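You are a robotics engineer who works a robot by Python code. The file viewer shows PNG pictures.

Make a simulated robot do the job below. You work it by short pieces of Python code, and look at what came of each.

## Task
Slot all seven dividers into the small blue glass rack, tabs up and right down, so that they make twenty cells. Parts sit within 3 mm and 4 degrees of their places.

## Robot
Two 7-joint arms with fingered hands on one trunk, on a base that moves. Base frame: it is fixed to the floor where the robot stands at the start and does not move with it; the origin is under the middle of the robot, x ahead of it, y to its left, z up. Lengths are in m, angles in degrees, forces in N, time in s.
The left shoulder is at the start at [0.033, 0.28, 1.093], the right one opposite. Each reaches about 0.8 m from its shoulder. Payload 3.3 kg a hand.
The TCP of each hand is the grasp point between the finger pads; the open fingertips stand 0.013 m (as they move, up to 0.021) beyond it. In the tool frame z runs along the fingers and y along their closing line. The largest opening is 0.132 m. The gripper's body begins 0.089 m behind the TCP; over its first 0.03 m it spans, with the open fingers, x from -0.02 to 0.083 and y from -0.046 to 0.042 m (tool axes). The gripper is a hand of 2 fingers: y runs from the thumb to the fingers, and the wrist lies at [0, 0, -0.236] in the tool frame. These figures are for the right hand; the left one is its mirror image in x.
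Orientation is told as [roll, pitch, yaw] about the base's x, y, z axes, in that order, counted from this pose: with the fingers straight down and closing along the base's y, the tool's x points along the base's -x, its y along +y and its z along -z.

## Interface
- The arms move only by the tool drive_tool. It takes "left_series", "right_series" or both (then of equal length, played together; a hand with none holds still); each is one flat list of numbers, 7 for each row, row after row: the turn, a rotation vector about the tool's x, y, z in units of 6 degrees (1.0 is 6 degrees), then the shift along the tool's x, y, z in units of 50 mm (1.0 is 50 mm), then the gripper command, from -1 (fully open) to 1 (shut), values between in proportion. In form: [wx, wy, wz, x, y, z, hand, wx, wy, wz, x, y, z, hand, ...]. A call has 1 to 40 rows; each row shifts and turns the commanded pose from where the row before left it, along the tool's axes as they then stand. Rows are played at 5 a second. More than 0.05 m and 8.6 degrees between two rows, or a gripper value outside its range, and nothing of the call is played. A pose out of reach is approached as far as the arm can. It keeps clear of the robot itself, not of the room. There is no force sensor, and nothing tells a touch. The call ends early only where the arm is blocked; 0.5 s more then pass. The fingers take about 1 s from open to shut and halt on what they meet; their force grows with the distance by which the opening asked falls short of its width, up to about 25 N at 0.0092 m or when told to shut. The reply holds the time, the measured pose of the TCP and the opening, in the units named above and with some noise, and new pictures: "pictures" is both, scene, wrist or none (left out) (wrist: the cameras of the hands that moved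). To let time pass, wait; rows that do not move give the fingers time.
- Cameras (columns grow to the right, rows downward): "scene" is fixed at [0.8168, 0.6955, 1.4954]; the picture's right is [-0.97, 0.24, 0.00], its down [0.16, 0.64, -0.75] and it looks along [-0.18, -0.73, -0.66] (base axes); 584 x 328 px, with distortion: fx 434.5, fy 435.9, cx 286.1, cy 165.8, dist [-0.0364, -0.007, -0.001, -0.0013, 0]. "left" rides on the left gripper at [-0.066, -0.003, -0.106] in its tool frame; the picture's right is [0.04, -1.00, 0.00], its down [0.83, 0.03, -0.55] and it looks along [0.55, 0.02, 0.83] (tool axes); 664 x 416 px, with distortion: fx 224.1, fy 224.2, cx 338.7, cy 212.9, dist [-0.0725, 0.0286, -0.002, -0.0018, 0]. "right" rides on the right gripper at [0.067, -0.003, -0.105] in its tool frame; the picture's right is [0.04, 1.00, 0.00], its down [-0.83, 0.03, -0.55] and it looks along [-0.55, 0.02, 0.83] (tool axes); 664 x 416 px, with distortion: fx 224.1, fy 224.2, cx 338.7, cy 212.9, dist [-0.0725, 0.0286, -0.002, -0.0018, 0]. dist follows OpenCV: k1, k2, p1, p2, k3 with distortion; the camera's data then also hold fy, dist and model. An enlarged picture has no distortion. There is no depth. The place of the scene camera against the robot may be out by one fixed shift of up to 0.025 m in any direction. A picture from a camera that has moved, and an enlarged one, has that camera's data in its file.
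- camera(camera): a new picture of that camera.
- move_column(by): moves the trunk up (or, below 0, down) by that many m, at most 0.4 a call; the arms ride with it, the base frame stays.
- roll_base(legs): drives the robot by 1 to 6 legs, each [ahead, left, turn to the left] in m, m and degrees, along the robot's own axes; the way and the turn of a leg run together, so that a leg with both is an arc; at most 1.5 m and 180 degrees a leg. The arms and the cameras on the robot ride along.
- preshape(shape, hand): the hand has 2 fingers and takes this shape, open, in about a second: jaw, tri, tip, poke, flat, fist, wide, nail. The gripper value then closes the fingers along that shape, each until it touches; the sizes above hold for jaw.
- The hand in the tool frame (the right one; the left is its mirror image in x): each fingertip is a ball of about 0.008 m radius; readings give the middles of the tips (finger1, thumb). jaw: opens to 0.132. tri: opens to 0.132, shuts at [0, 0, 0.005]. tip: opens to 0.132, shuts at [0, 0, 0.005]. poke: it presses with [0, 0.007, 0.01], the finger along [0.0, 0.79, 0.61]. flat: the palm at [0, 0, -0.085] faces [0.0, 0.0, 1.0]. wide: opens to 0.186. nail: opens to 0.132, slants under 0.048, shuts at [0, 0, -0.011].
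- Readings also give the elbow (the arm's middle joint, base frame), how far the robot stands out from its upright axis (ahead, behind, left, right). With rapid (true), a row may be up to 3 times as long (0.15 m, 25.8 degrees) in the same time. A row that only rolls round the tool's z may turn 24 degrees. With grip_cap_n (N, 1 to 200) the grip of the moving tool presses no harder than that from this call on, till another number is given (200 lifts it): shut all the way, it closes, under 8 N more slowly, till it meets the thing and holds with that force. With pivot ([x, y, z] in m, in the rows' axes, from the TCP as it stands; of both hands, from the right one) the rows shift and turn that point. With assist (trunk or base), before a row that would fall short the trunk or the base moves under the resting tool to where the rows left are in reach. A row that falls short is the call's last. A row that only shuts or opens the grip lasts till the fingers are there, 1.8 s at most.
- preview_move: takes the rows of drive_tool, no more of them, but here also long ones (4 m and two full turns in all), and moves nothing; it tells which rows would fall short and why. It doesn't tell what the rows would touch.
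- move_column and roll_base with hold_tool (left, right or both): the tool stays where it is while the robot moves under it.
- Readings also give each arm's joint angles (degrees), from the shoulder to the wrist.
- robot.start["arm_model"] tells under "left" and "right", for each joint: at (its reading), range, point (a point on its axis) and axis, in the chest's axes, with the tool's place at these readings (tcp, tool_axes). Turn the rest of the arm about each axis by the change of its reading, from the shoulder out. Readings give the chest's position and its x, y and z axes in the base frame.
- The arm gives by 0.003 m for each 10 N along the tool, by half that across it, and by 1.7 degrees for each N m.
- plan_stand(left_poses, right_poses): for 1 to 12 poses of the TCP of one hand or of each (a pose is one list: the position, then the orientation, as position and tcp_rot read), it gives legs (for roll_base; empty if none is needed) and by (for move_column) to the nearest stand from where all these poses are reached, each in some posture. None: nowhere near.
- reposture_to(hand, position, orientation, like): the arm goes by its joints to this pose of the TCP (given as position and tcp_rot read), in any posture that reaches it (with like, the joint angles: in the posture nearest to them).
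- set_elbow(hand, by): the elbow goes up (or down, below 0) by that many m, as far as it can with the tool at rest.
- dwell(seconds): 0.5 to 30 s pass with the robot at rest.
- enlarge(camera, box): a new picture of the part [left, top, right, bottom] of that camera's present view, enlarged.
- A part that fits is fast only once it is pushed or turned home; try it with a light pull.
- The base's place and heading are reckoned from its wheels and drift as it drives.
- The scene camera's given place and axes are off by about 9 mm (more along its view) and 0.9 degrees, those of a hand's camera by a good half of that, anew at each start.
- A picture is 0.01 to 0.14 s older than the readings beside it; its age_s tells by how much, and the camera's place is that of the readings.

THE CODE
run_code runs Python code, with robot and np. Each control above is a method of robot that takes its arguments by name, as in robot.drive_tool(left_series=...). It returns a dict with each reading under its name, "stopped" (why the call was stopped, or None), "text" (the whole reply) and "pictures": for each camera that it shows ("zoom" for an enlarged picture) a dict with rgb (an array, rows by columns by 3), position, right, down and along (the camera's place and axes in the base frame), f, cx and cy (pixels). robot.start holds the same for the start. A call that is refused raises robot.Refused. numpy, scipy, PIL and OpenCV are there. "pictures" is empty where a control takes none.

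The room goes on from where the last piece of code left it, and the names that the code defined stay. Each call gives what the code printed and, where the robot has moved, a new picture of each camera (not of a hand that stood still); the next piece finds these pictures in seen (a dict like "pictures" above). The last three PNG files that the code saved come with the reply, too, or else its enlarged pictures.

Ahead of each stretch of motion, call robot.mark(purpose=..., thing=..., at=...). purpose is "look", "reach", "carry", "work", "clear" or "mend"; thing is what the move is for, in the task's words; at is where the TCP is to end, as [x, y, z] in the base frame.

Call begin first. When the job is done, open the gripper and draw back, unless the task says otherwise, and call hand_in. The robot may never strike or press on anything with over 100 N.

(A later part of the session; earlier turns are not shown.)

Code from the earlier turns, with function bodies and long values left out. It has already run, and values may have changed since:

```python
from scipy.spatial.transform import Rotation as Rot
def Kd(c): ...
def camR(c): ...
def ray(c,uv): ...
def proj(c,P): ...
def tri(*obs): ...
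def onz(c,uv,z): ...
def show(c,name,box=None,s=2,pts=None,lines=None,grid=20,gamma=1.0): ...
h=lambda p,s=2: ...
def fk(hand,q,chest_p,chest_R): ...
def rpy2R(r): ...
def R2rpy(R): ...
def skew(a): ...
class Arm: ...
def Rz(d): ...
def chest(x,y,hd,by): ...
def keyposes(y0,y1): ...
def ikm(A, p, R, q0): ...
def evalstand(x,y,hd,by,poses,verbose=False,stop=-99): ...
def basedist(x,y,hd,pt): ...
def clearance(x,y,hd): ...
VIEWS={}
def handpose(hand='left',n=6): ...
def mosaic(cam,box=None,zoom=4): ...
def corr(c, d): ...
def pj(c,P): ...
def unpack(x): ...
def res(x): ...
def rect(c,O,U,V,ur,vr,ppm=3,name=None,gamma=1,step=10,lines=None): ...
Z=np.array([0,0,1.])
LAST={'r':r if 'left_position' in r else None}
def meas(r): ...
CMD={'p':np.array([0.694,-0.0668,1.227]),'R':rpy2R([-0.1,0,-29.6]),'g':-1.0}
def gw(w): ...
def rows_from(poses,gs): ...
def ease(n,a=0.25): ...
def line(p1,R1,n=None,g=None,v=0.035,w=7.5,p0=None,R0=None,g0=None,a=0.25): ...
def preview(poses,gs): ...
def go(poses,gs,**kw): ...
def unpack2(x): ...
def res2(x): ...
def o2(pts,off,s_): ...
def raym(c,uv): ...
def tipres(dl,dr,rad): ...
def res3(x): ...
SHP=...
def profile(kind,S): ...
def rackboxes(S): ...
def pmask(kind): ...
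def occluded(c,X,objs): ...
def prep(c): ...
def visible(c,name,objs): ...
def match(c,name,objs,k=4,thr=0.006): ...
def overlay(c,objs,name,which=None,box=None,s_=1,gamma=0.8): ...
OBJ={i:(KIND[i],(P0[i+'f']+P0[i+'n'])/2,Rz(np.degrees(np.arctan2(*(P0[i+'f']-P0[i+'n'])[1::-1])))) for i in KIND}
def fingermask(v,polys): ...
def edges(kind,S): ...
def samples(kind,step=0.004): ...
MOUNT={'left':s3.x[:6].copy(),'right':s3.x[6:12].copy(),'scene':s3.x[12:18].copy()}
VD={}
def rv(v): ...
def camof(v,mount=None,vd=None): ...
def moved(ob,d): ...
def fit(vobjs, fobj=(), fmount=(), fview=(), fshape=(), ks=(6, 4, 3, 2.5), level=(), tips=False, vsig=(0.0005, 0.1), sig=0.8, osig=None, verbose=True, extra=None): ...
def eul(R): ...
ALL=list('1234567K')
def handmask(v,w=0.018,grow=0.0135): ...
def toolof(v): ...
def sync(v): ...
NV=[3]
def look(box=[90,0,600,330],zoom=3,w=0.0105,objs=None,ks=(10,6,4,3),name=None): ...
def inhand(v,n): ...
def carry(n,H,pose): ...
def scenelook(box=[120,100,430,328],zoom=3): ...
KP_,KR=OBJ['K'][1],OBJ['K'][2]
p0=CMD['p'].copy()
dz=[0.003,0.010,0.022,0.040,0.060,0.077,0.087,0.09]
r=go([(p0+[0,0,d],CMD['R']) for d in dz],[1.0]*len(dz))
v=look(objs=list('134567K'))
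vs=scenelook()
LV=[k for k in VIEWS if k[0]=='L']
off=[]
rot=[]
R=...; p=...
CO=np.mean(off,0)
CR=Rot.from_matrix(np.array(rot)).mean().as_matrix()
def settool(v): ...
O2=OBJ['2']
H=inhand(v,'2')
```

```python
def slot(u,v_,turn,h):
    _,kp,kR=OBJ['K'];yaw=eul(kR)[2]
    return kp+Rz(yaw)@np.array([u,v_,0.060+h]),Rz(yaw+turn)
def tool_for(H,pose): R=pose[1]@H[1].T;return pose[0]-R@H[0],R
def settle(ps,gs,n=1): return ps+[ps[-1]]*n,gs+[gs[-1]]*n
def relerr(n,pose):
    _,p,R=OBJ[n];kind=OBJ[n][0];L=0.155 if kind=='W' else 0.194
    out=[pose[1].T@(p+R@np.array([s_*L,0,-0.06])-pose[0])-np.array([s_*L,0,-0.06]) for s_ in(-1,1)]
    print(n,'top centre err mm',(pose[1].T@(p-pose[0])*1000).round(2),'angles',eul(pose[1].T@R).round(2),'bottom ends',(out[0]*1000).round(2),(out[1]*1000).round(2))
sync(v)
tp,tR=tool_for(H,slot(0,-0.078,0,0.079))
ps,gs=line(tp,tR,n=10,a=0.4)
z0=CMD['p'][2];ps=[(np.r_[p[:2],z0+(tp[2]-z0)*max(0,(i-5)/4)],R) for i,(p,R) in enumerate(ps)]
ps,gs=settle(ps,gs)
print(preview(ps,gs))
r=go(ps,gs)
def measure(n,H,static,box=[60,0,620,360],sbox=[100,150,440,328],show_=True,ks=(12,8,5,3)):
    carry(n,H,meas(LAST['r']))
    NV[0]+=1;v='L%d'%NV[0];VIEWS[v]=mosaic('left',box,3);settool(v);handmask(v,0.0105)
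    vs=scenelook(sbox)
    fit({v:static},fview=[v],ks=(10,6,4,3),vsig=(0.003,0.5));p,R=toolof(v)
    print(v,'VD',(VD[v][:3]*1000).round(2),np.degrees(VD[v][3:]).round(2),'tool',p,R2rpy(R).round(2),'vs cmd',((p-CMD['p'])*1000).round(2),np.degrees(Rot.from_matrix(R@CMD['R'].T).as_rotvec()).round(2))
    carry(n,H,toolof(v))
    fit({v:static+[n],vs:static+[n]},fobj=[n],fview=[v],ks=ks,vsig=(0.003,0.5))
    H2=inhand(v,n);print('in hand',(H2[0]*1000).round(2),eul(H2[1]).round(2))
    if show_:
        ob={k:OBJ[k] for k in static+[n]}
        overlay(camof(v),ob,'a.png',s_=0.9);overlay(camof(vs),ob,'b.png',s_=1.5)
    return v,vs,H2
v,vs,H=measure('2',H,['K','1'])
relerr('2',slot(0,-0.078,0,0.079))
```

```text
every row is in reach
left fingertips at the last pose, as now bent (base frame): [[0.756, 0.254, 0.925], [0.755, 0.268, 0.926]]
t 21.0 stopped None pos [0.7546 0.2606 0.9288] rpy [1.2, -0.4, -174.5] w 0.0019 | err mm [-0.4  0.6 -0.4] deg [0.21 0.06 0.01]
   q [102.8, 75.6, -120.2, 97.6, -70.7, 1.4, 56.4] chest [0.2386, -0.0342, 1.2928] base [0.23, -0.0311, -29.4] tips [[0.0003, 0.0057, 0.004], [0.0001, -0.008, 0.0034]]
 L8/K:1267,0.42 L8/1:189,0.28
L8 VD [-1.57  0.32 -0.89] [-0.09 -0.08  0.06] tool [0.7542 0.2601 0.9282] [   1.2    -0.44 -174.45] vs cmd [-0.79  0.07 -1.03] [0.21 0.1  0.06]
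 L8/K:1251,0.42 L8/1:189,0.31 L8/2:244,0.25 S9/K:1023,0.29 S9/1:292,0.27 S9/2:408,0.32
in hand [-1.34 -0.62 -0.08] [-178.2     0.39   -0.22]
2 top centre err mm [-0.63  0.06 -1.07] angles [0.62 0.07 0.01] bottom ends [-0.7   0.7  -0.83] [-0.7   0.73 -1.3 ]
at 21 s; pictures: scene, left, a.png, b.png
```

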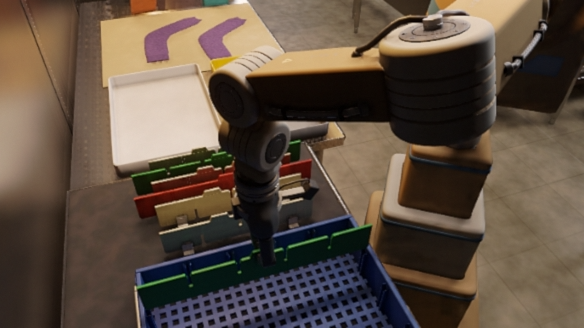

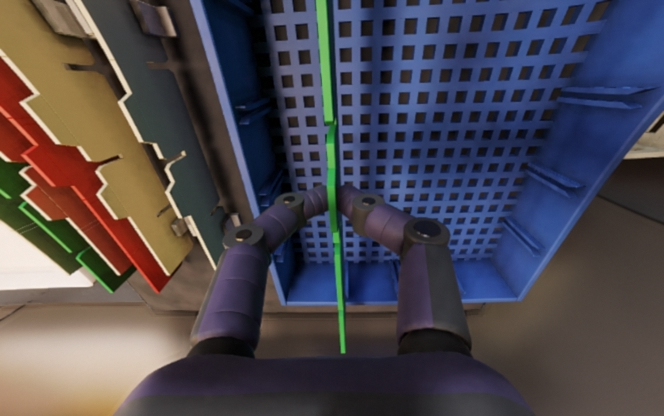

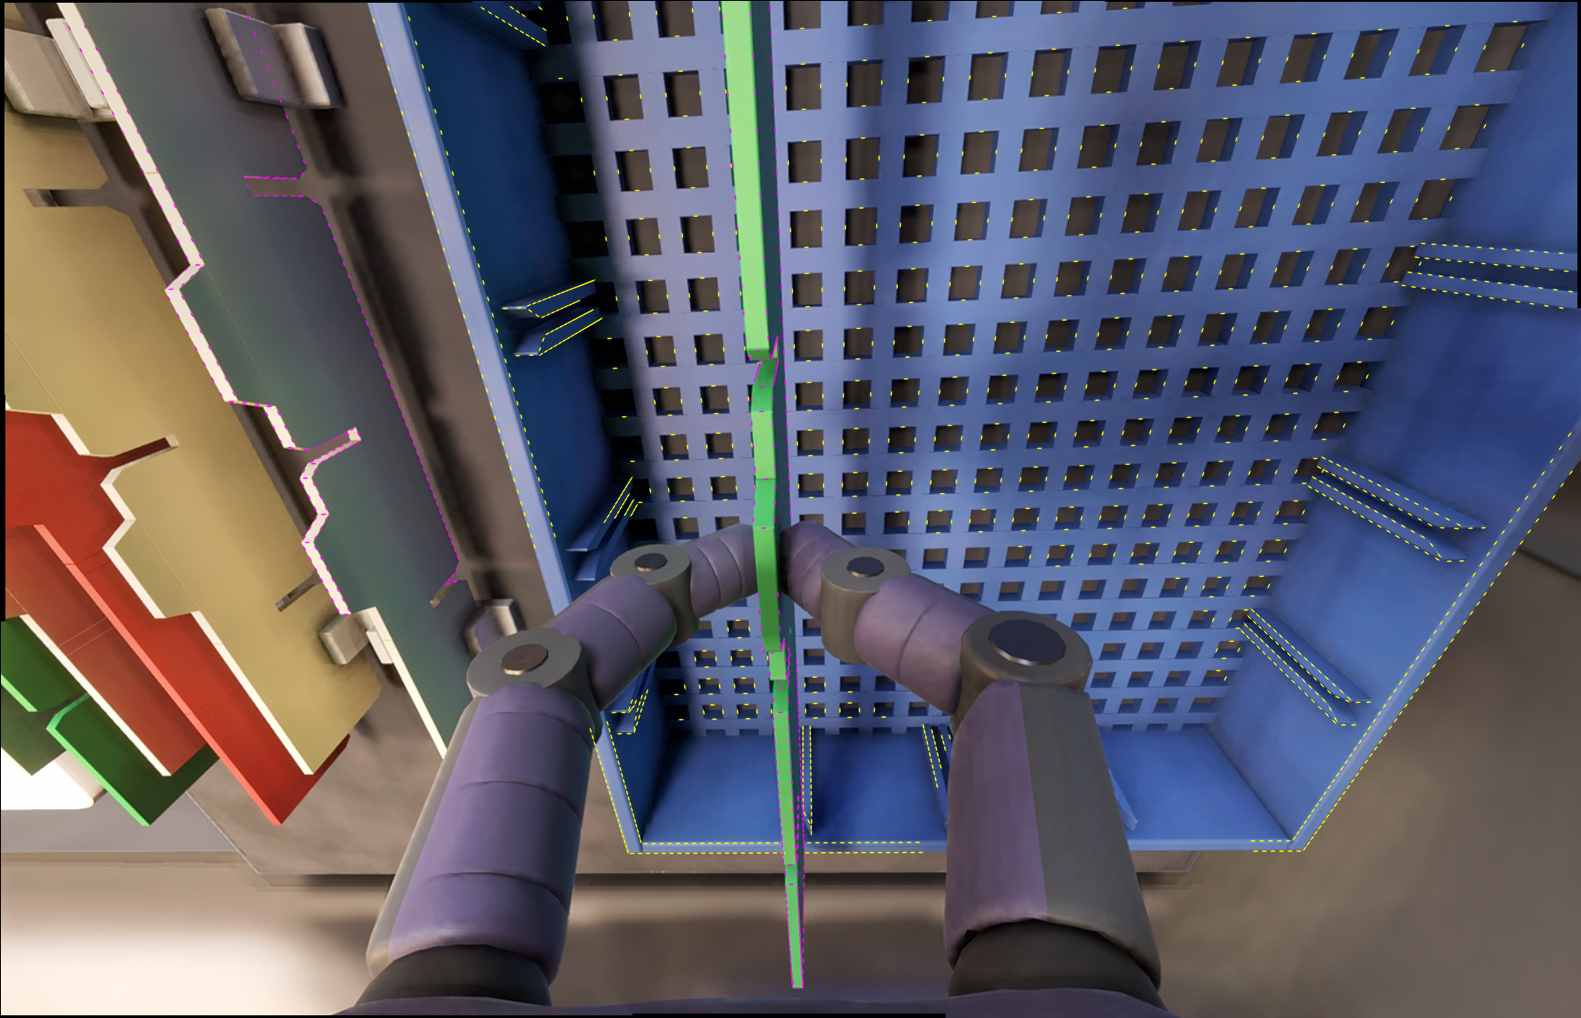

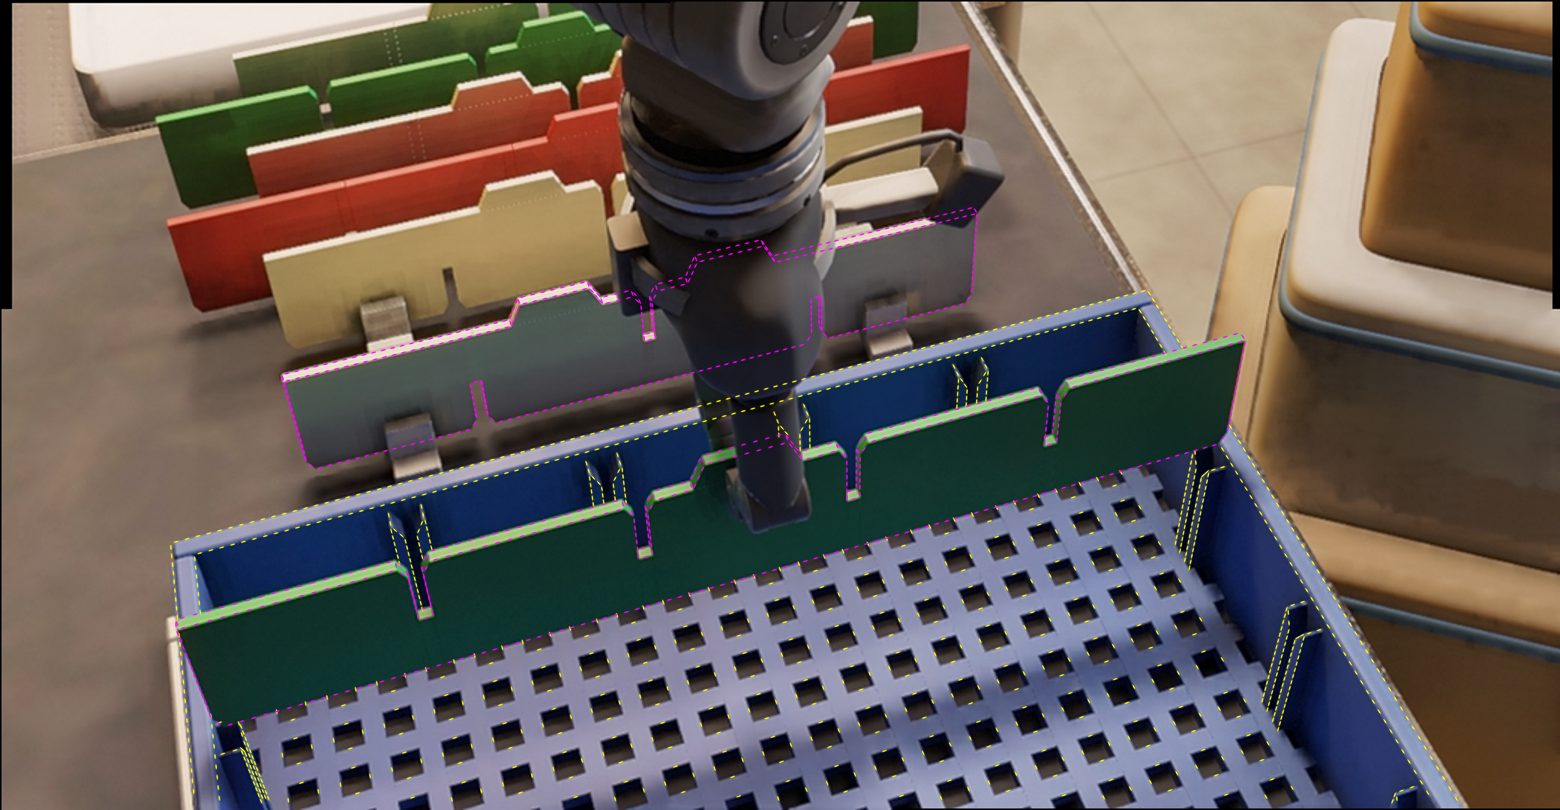

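```python
def insert(H,u,v_,turn,hs,g=1.0,**kw):
    ps=[tool_for(H,slot(u,v_,turn,h_)) for h_ in hs]
    return go(ps,[g]*len(ps),**kw)
HS=[0.077,0.074,0.070,0.066,0.062,0.057,0.050,0.041,0.031,0.021,0.012,0.006,0.002,0.0,-0.0005,-0.0005]
sync(v)
r=insert(H,0,-0.078,0,HS)
v,vs,H=measure('2',H,['K','1'])
relerr('2',slot(0,-0.078,0,0))
```

```text
t 24.3 stopped None pos [0.7558 0.2595 0.8499] rpy [2.2, -0.5, -174.5] w 0.0019 | err mm [ 0.9 -0.5  0.1] deg [-0.41  0.08 -0.05]
   q [87.8, 70.7, -122.3, 89.4, -53.7, 1.0, 53.8] chest [0.2384, -0.034, 1.2928] base [0.2301, -0.0311, -29.4] tips [[0.0003, 0.0057, 0.004], [0.0001, -0.008, 0.0034]]
 L10/K:910,0.41 L10/1:135,0.27
L10 VD [ 0.16 -0.25  0.6 ] [-0.03  0.03  0.11] tool [0.7554 0.2595 0.8506] [   2.27   -0.56 -174.48] vs cmd [ 0.52 -0.48  0.8 ] [-0.48  0.13 -0.03]
 L10/K:893,0.39 L10/1:135,0.28 L10/2:252,0.22 S11/K:964,0.27 S11/1:318,0.41 S11/2:368,0.25
in hand [-1.44 -0.61 -0.18] [-176.89    0.51   -0.2 ]
2 top centre err mm [ 0.37 -0.54  0.4 ] angles [ 0.85  0.06 -0.04] bottom ends [0.31 0.48 0.61] [0.31 0.22 0.22]
at 24 s; pictures: scene, left, a.png, b.png
```

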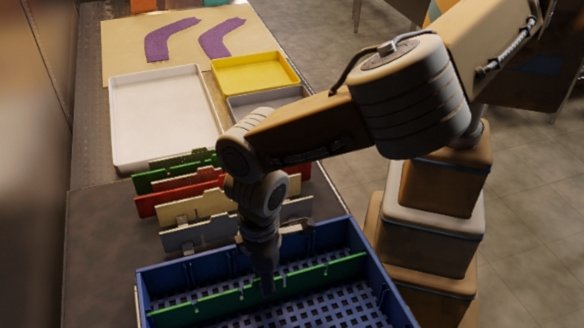

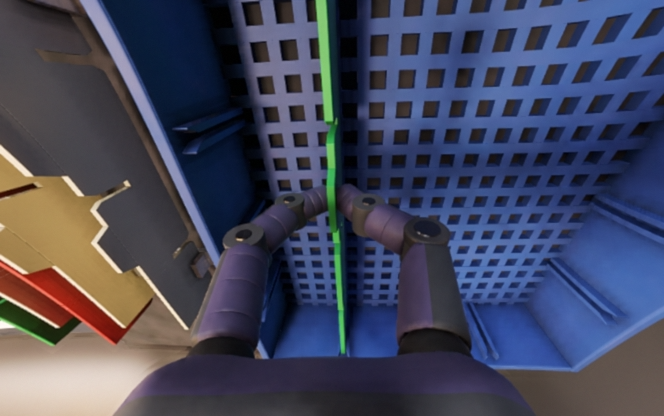

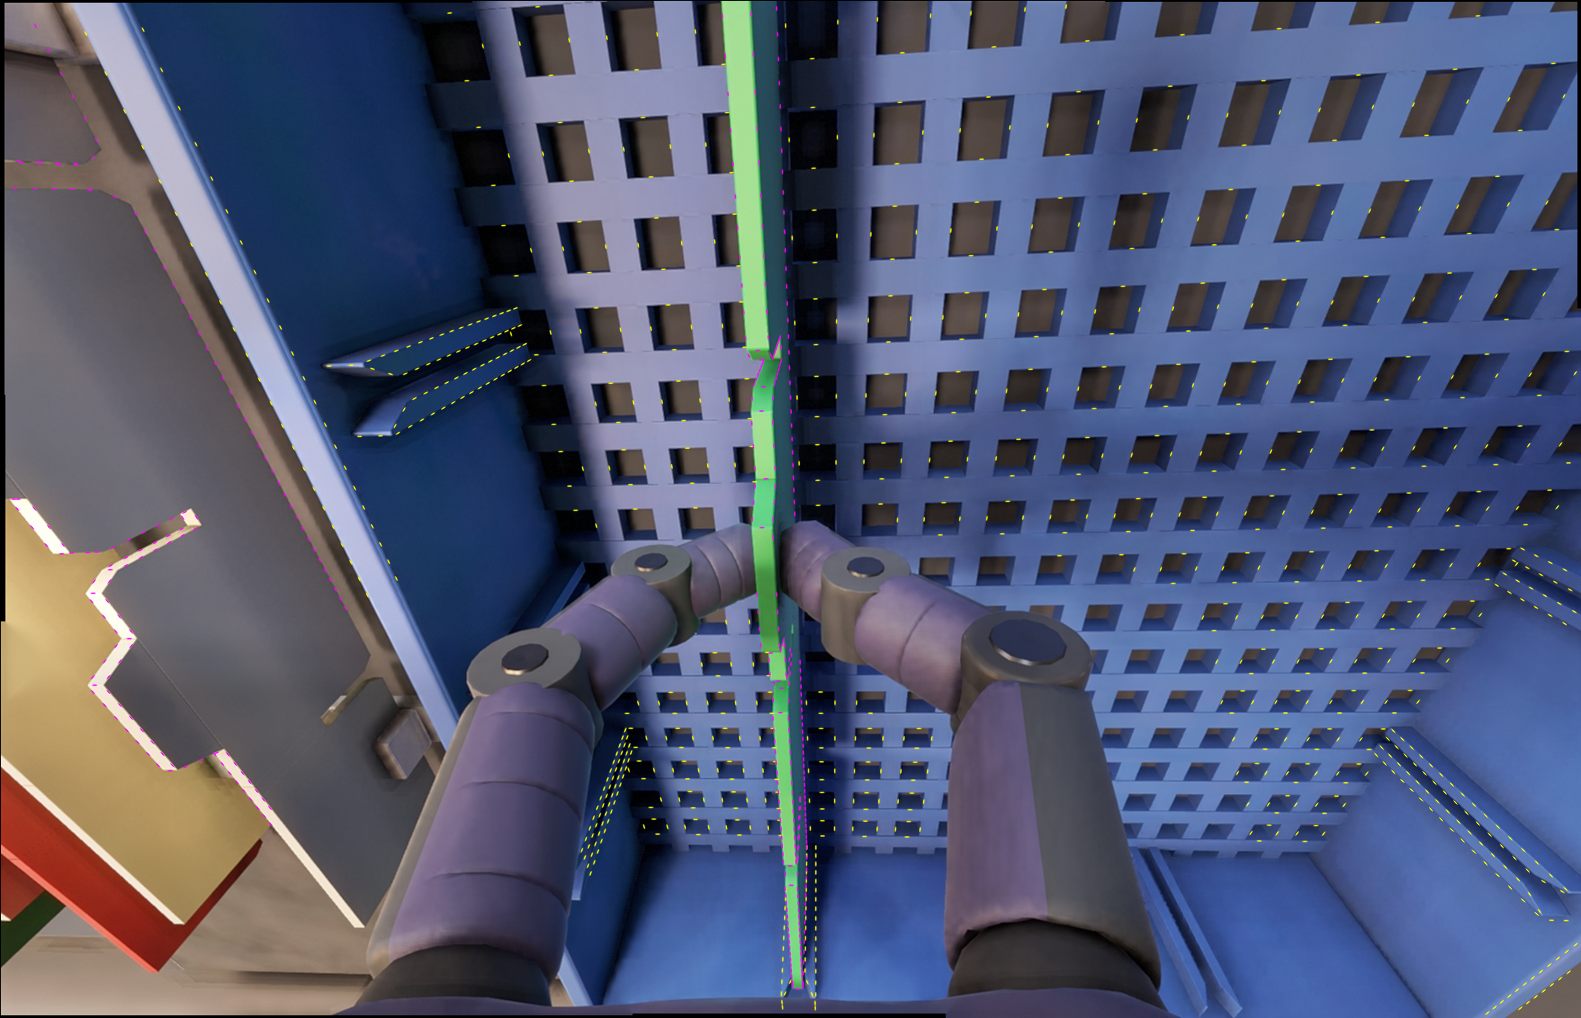

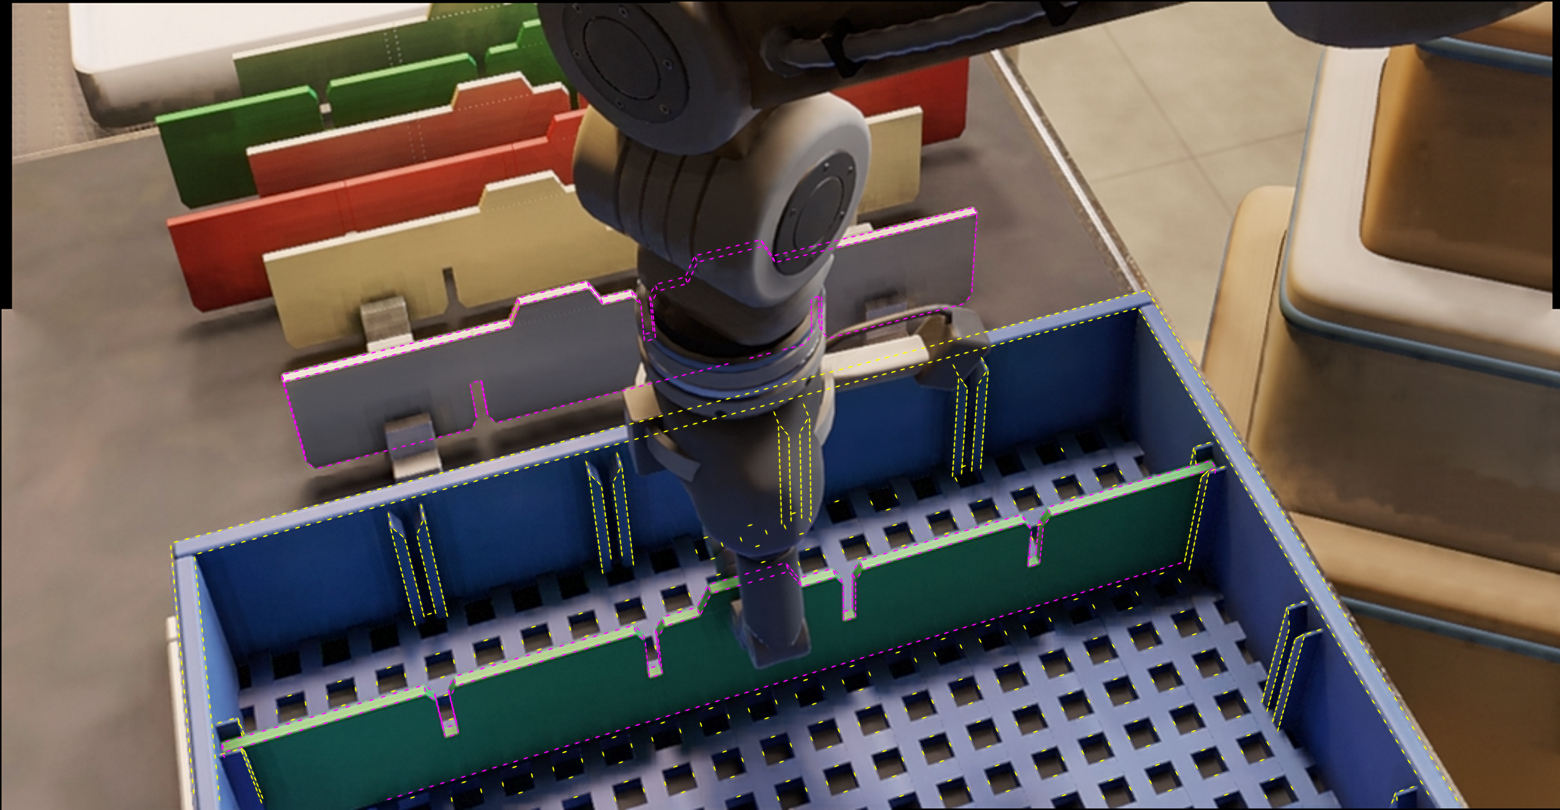

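```python
def arch(p1,R1,zt,rad=0.025,vmax=0.036,wmax=7.8,acc=0.010,v0=0.004,v1=0.002,p0=None,R0=None,rad1=None):
    # up from the commanded pose to height zt, across (turning), and down to p1; rounded corners
    p0=CMD['p'] if p0 is None else p0;R0=CMD['R'] if R0 is None else R0;p1=np.array(p1,float)
    A=np.r_[p0[:2],zt];B=np.r_[p1[:2],zt];d=B-A;D=np.linalg.norm(d);d/=D
    ra=min(rad,zt-p0[2]);rb=min(rad if rad1 is None else rad1,zt-p1[2]);hr=min(0.06,D/2)
    t=np.linspace(0,1,100)[:,None];bez=lambda a,b,c:(1-t)**2*a+2*t*(1-t)*b+t**2*c;lin=lambda a,b:a+(b-a)*t
    P=np.vstack([lin(p0,A-Z*ra),bez(A-Z*ra,A,A+d*hr),lin(A+d*hr,B-d*hr),bez(B-d*hr,B,B-Z*rb),lin(B-Z*rb,p1)])
    f_=((P-A)@d/D).clip(0,1);w=Rot.from_matrix(R0.T@R1).as_rotvec()
    ds=np.maximum(np.linalg.norm(np.diff(P,axis=0),axis=1),np.abs(np.diff(f_))*np.degrees(np.linalg.norm(w))/wmax*vmax)+1e-9
    s_=np.r_[0,np.cumsum(ds)];vv=np.minimum(vmax,np.minimum(np.sqrt(v0**2+2*acc*s_),np.sqrt(v1**2+2*acc*0.6*(s_[-1]-s_))))
    T=np.r_[0,np.cumsum(ds/((vv[1:]+vv[:-1])/2))];n=int(np.ceil(T[-1]));tt=np.arange(1,n+1)/n*T[-1]
    return [(np.array([np.interp(x,T,P[:,k]) for k in range(3)]),R0@rv(w*np.interp(x,T,f_))) for x in tt]
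def grasp_pose(n,u=0,dz=0.001):
    _,p,R=OBJ[n];yaw=eul(R)[2];return p+Rz(yaw)@np.array([u,-0.0007,dz]),rpy2R([0,0,180+yaw])
sync(v)
robot.mark(purpose='clear',thing='green long divider',at=list(CMD['p']+[0,0,0.05]))
r=go([(CMD['p'],CMD['R'])],[gw(0.016)])
gp,gR=grasp_pose('6')
ps=arch(gp,gR,0.915);ps,gs=settle(ps,[gw(0.016)]*len(ps));print(len(ps),preview(ps,gs))
robot.mark(purpose='reach',thing='second green long divider',at=list(gp))
r=go(ps,gs)
def look(box=[90,0,600,330],zoom=3,w=0.0105,objs=None,ks=(10,6,4,3)):
    NV[0]+=1;v='L%d'%NV[0];VIEWS[v]=mosaic('left',box,zoom);settool(v);handmask(v,w)
    fit({v:objs},fview=[v],ks=ks,vsig=(0.003,0.5));p,R=toolof(v)
    print(v,'VD',(VD[v][:3]*1000).round(2),np.degrees(VD[v][3:]).round(2),'tool',p,R2rpy(R).round(2),'vs cmd',((p-CMD['p'])*1000).round(2),np.degrees(Rot.from_matrix(R@CMD['R'].T).as_rotvec()).round(2))
    return v
v=look(objs=list('134567'),w=0.016);vs=scenelook([120,125,430,328])
fit({vs:ALL},fobj=['2'],ks=(4,3),level=[]);relerr('2',slot(0,-0.078,0,0))
overlay(camof(v),OBJ,'a.png',s_=0.8);overlay(camof(vs),OBJ,'b.png',s_=1.3)
```

```text
t 25.3 stopped None pos [0.7556 0.2588 0.8498] rpy [2.2, -0.5, -174.5] w 0.0181 | err mm [ 0.2 -0.7 -0.8] deg [ 0.07 -0.05 -0.02]
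   q [87.8, 70.6, -122.3, 89.4, -53.6, 1.0, 53.9] chest [0.2386, -0.0343, 1.2928] base [0.2301, -0.0311, -29.4] tips [[0.0, 0.0159, 0.0043], [0.0002, -0.0167, 0.0051]]
18 every row is in reach
left fingertips at the last pose, as now bent (base frame): [[0.789, -0.099, 0.846], [0.786, -0.066, 0.846]]
t 29.3 stopped None pos [ 0.7899 -0.0852  0.8514] rpy [-0.1, 0.2, -174.3] w 0.0174 | err mm [ 1.7 -2.6 -0.6] deg [ 0.12 -0.19 -0.07]
   q [79.9, -1.5, -130.5, 25.2, -59.7, 29.5, 74.0] chest [0.239, -0.0363, 1.2939] base [0.23, -0.0311, -29.4] tips [[0.0, 0.0159, 0.0043], [0.0002, -0.0167, 0.0051]]
 L12/1:105,0.61 L12/3:116,0.46 L12/4:96,0.21 L12/5:171,0.26 L12/6:247,0.11 L12/7:115,1.03
L12 VD [ 0.67  0.47 -0.47] [0.07 0.04 0.13] tool [ 0.7903 -0.0862  0.8506] [   0.      0.11 -174.35] vs cmd [ 2.16 -3.64 -1.38] [ 0.01 -0.11 -0.12]
 S13/1:345,0.28 S13/2:359,0.19 S13/3:357,0.35 S13/4:247,0.22 S13/5:212,0.52 S13/6:304,0.36 S13/7:185,0.89 S13/K:1045,0.28
2 top centre err mm [0.36 0.18 0.01] angles [-0.01 -0.14  0.06] bottom ends [ 0.5  -0.05 -0.45] [0.5  0.38 0.48]
at 29 s; pictures: scene, left, a.png, b.png
```

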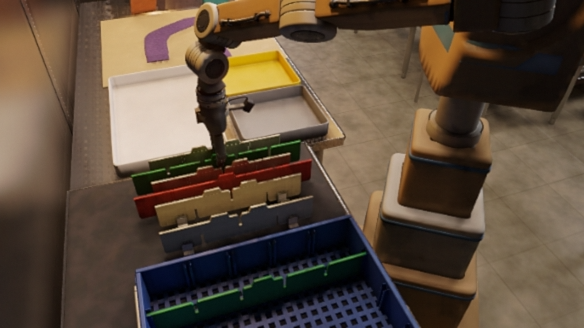

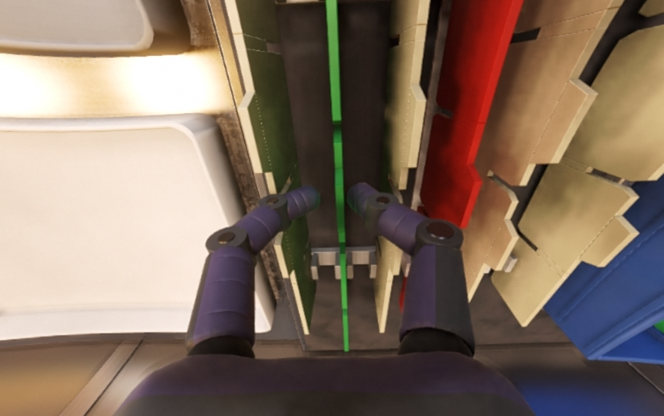

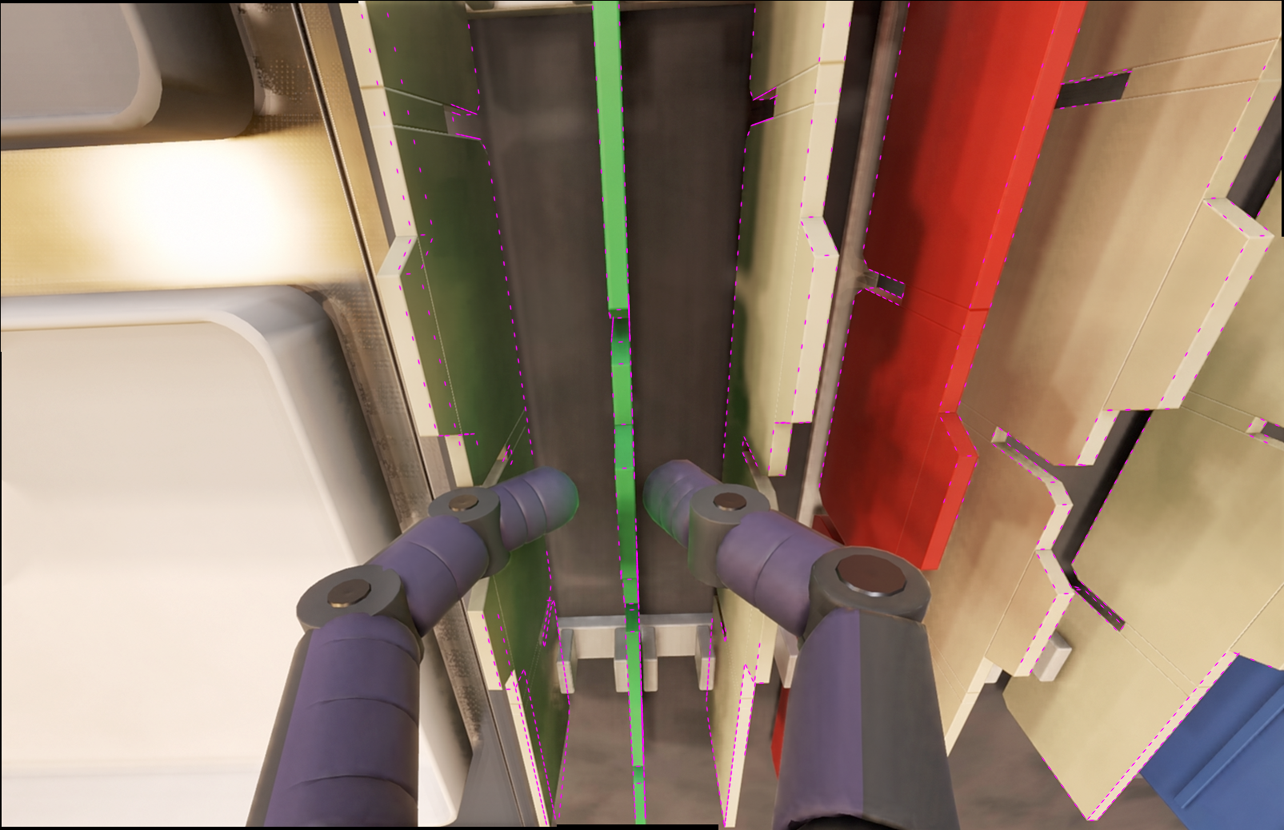

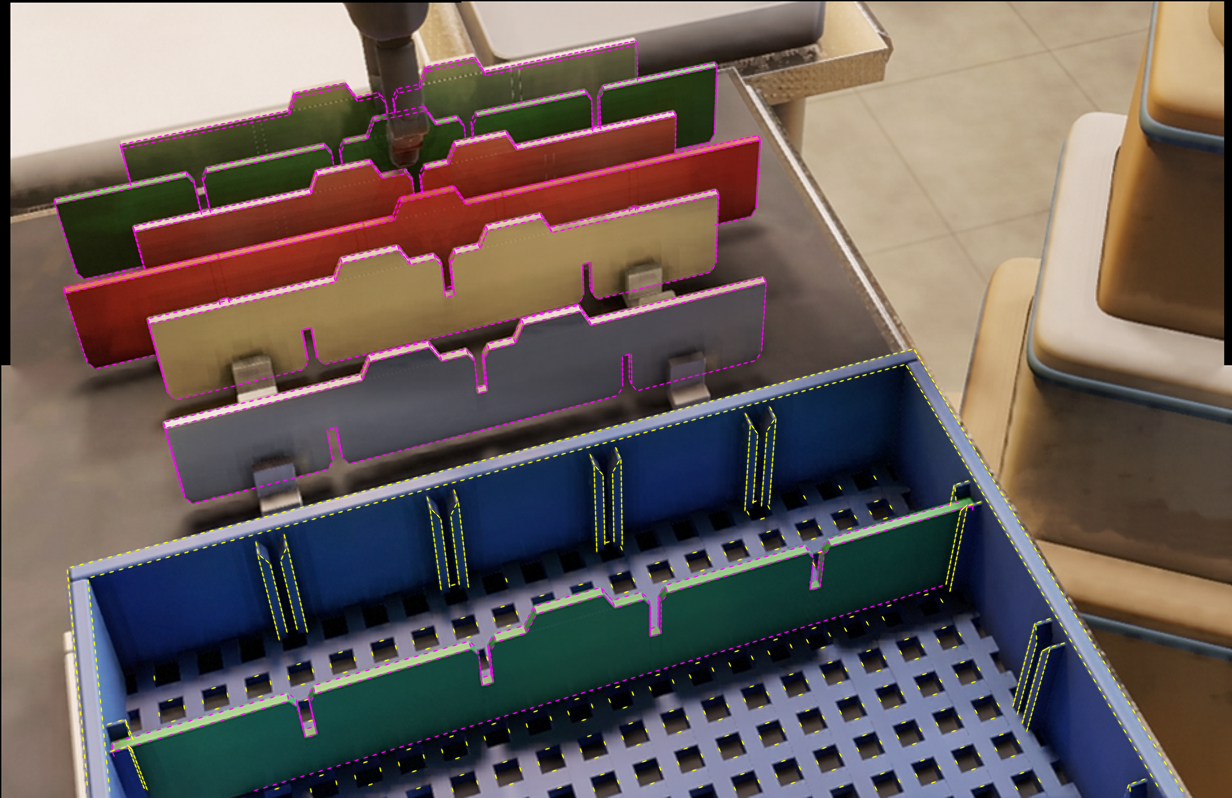

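```python
sync(v)
gp,gR=grasp_pose('6',dz=0.002)
ps,gs=line(gp,gR,n=2,a=0);ps,gs=settle(ps,gs,1)
r=go(ps+[ps[-1]],gs+[1.0])
v=look(objs=list('1345'));vs=scenelook([120,125,340,260],4)
fit({v:list('134567'),vs:list('134567')},fobj=['6','7','5'],ks=(12,8,5,3))
for n in '567': print(n,OBJ[n][1],eul(OBJ[n][2]))
H=inhand(v,'6');print('in hand',(H[0]*1000).round(2),eul(H[1]).round(2))
overlay(camof(v),OBJ,'a.png',s_=0.8)
```

```text
t 31.3 stopped None pos [ 0.7877 -0.0822  0.8528] rpy [-0.1, 0.2, -174.4] w 0.0002 | err mm [-0.5  0.4 -0.2] deg [ 0.12 -0.19 -0.17]
   q [80.8, 1.6, -124.9, 30.3, -61.7, 23.6, 73.0] chest [0.2393, -0.0362, 1.2939] base [0.2301, -0.0311, -29.4] tips [[0.0003, 0.0087, 0.0058], [-0.0003, -0.0057, 0.004]]
 L14/1:117,0.61 L14/3:117,0.47 L14/4:96,0.27 L14/5:178,0.30
L14 VD [ 0.56 -0.86 -0.38] [ 0.01  0.   -0.06] tool [ 0.7879 -0.0822  0.8522] [   0.02    0.15 -174.38] vs cmd [-0.25  0.4  -0.77] [-0.   -0.15 -0.15]
 L14/1:117,0.62 L14/3:116,0.48 L14/4:96,0.27 L14/5:177,0.23 L14/6:229,0.23 L14/7:197,0.28 S15/1:347,0.30 S15/3:353,0.36 S15/4:258,0.07 S15/5:212,0.50 S15/6:308,0.30 S15/7:189,0.32
5 [ 0.7844 -0.0461  0.851 ] [0.0083 0.0015 5.7806]
6 [ 0.788  -0.0832  0.8517] [2.0773 0.0253 5.7697]
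7 [ 0.7918 -0.1178  0.8508] [-0.0278  0.0232  5.7661]
in hand [0.02 0.98 0.57] [-177.9    -0.18   -0.14]
at 31 s; pictures: scene, left, a.png
```

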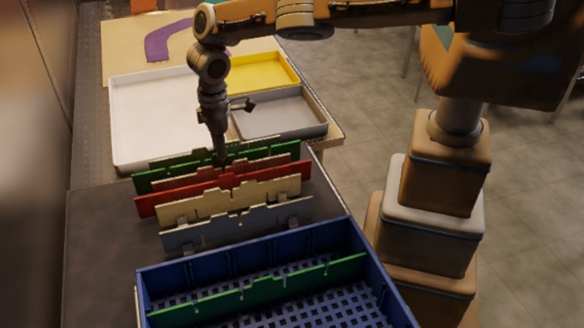

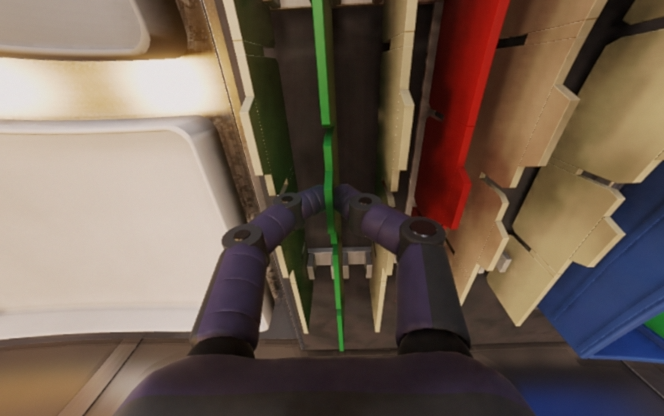

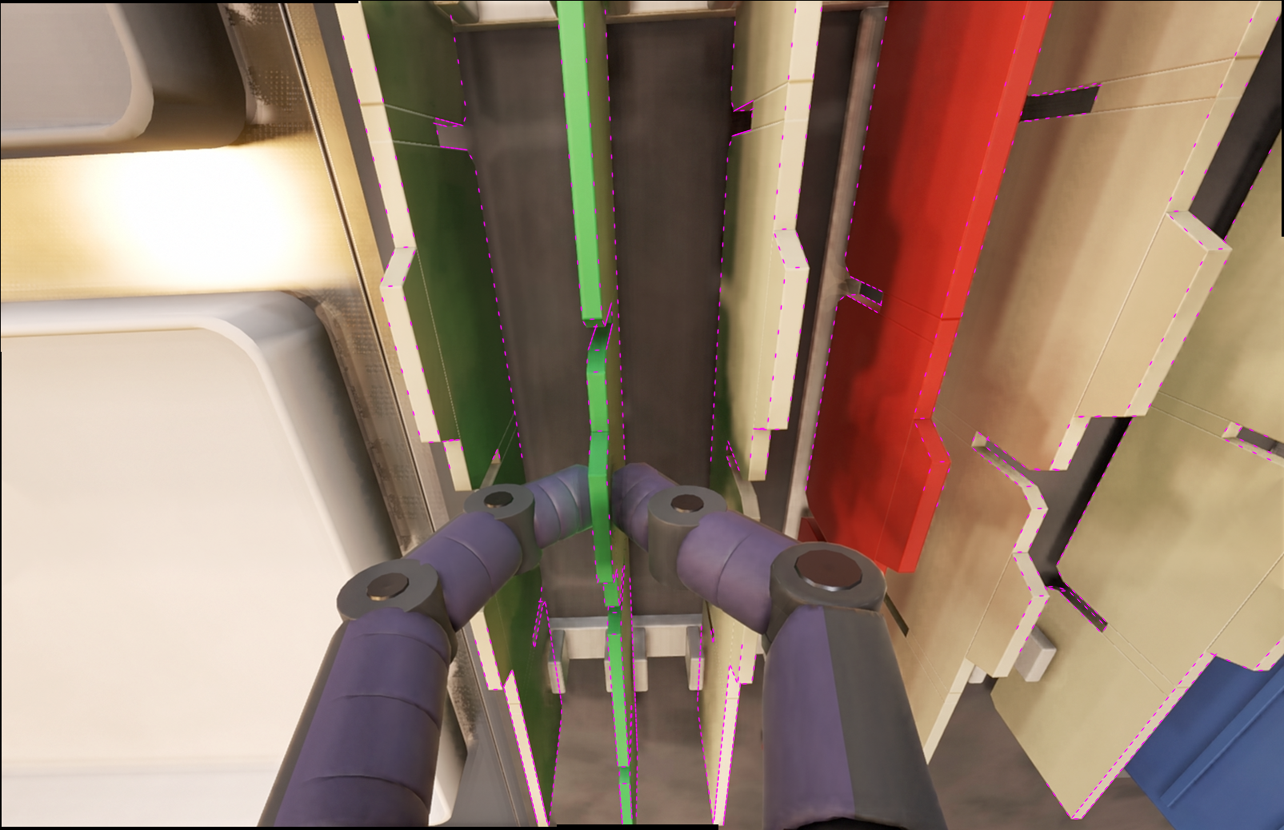

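```python
sync(v)
tp,tR=tool_for(H,slot(0,0.078,0,0.084))
robot.mark(purpose='carry',thing='second green long divider',at=list(slot(0,0.078,0,0.001)[0]))
ps=arch(tp,tR,0.958,rad=0.022,v0=0.002,acc=0.008);ps,gs=settle(ps,[1.0]*len(ps));print(len(ps),preview(ps,gs))
r=go(ps,gs)
v,vs,H=measure('6',H,['K','2'],sbox=[130,200,460,328],ks=(16,12,8,5,3))
relerr('6',slot(0,0.078,0,0.084))
```

```text
24 every row is in reach
left fingertips at the last pose, as now bent (base frame): [[0.736, 0.411, 0.933], [0.734, 0.425, 0.934]]
t 36.2 stopped None pos [0.7343 0.4188 0.9385] rpy [1.7, 0.0, -174.6] w 0.0002 | err mm [-3.3  2.1  3.6] deg [ 0.38  0.22 -0.24]
   q [103.6, 95.5, -113.5, 82.3, -78.8, 1.6, 22.1] chest [0.2369, -0.0336, 1.2934] base [0.2301, -0.0311, -29.4] tips [[0.0003, 0.0087, 0.0058], [-0.0003, -0.0057, 0.004]]
 L16/K:1164,0.38 L16/2:207,0.40
L16 VD [-0.6  -0.44 -0.11] [ 0.06 -0.06  0.14] tool [0.733  0.4188 0.9377] [   1.62    0.02 -174.47] vs cmd [-4.63  2.06  2.79] [ 0.46  0.21 -0.1 ]
 L16/K:1131,0.36 L16/2:206,0.36 L16/6:250,0.22 S17/K:833,0.37 S17/2:287,0.27 S17/6:99,0.28
in hand [0.46 0.99 0.99] [-176.42   -0.25   -0.14]
6 top centre err mm [-3.97  2.57  2.27] angles [ 1.93  0.23 -0.11] bottom ends [-4.21  4.96  3.09] [-4.21  4.22  1.52]
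at 36 s; pictures: scene, left, a.png, b.png
```

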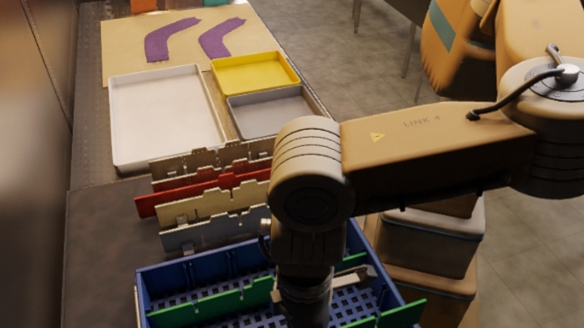

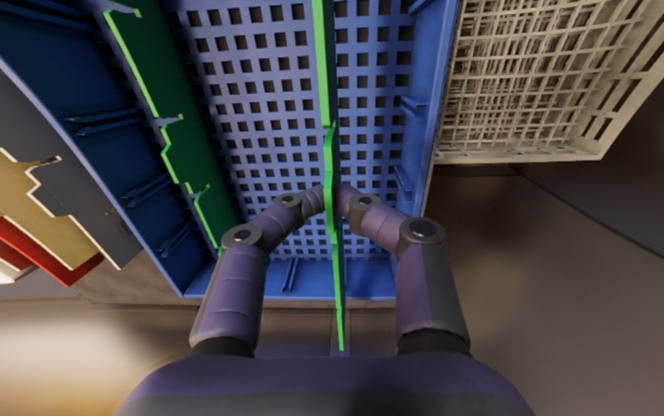

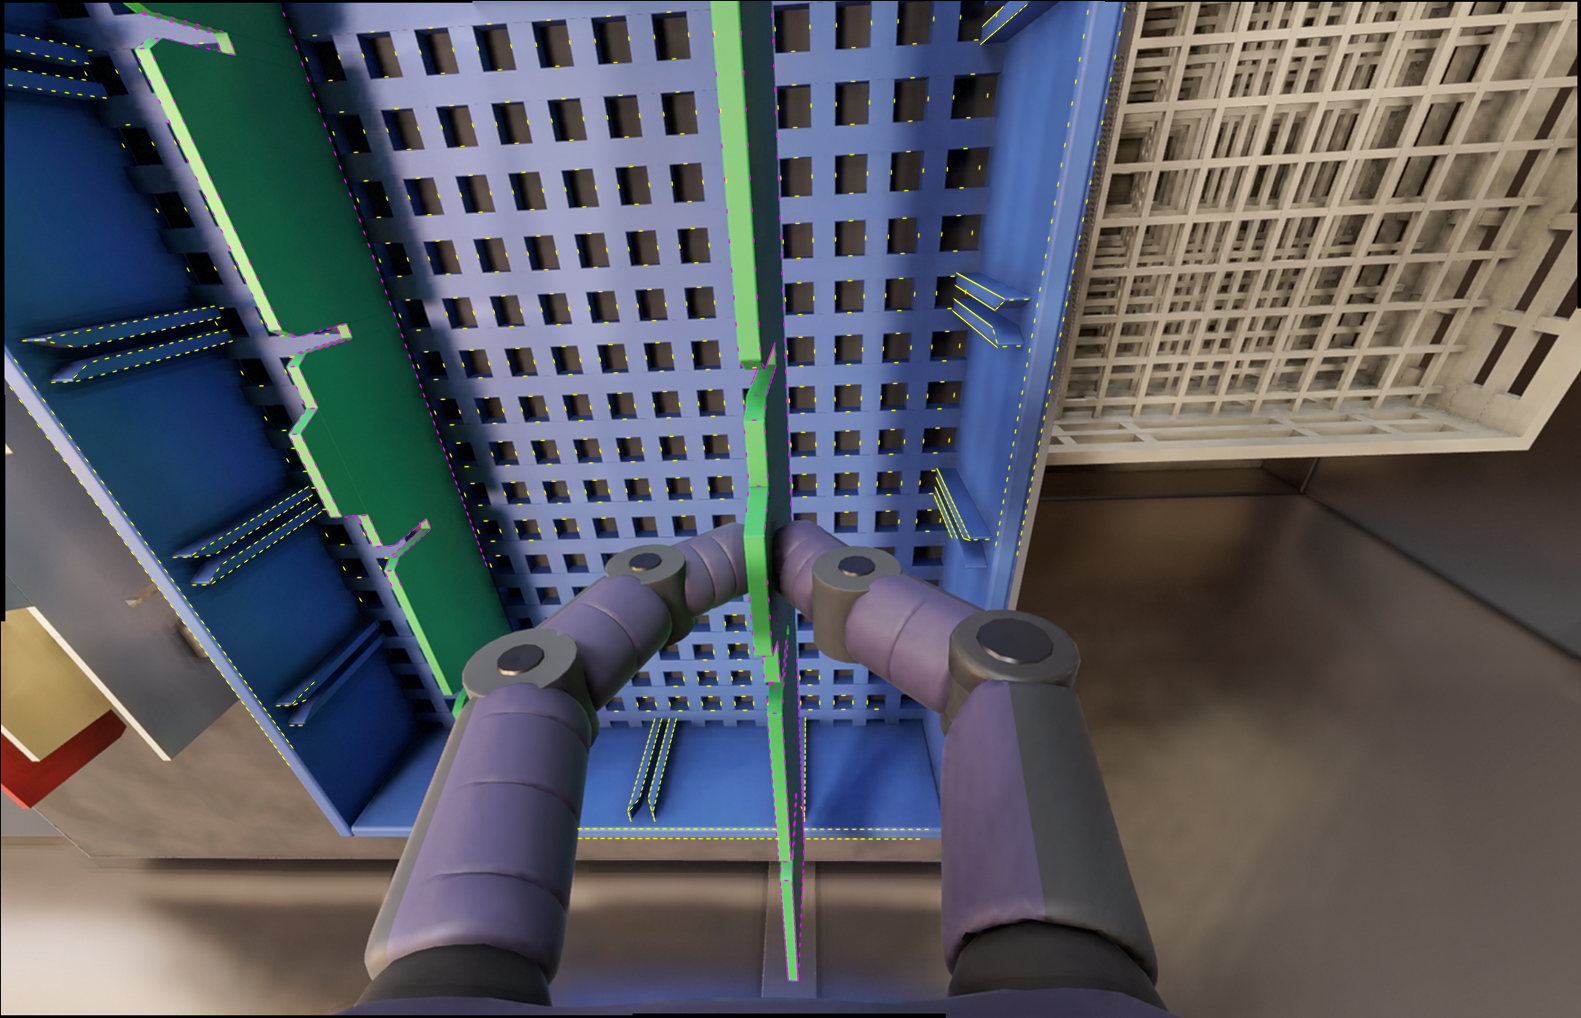

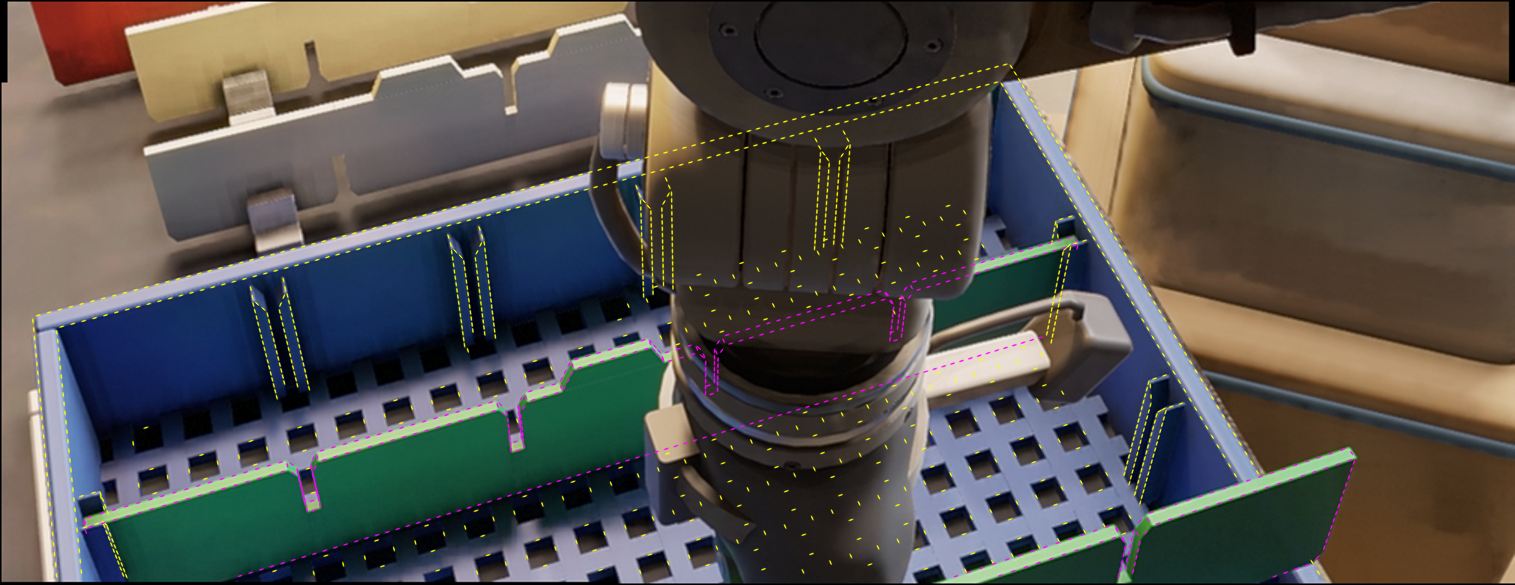

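```python
sync(v)
tp,tR=tool_for(H,slot(0,0.078,0,0.076))
ps,gs=line(tp,tR,n=3,a=0.4);ps,gs=settle(ps,gs,1)
r=go(ps,gs)
v,vs,H=measure('6',H,['K','2'],sbox=[130,200,460,328],show_=False)
relerr('6',slot(0,0.078,0,0.076))
```

```text
t 37.3 stopped None pos [0.7383 0.417  0.927 ] rpy [3.8, 0.3, -174.2] w 0.0002 | err mm [ 1.1  0.3 -0.3] deg [-0.22 -0.06  0.15]
   q [102.1, 95.2, -115.4, 80.7, -74.3, 4.3, 21.4] chest [0.2368, -0.0335, 1.2934] base [0.2301, -0.0311, -29.4] tips [[0.0003, 0.0087, 0.0058], [-0.0003, -0.0057, 0.004]]
 L18/K:1119,0.37 L18/2:190,0.42
L18 VD [-1.89 -0.24 -0.2 ] [ 0.07 -0.07  0.05] tool [0.7367 0.4164 0.927 ] [   3.72    0.55 -174.06] vs cmd [-0.45 -0.33 -0.33] [-0.11 -0.3   0.29]
 L18/K:1094,0.35 L18/2:190,0.38 L18/6:251,0.21 S19/K:819,0.35 S19/2:274,0.26 S19/6:88,0.26
in hand [0.49 1.02 0.97] [-176.25   -0.23   -0.14]
6 top centre err mm [-0.44 -0.24 -0.37] angles [-0.   -0.31  0.29] bottom ends [-0.11 -1.21 -1.43] [-0.12  0.74  0.69]
at 37 s; pictures: scene, left, 252_zoom.png, 253_zoom.png, 254_zoom.png
```

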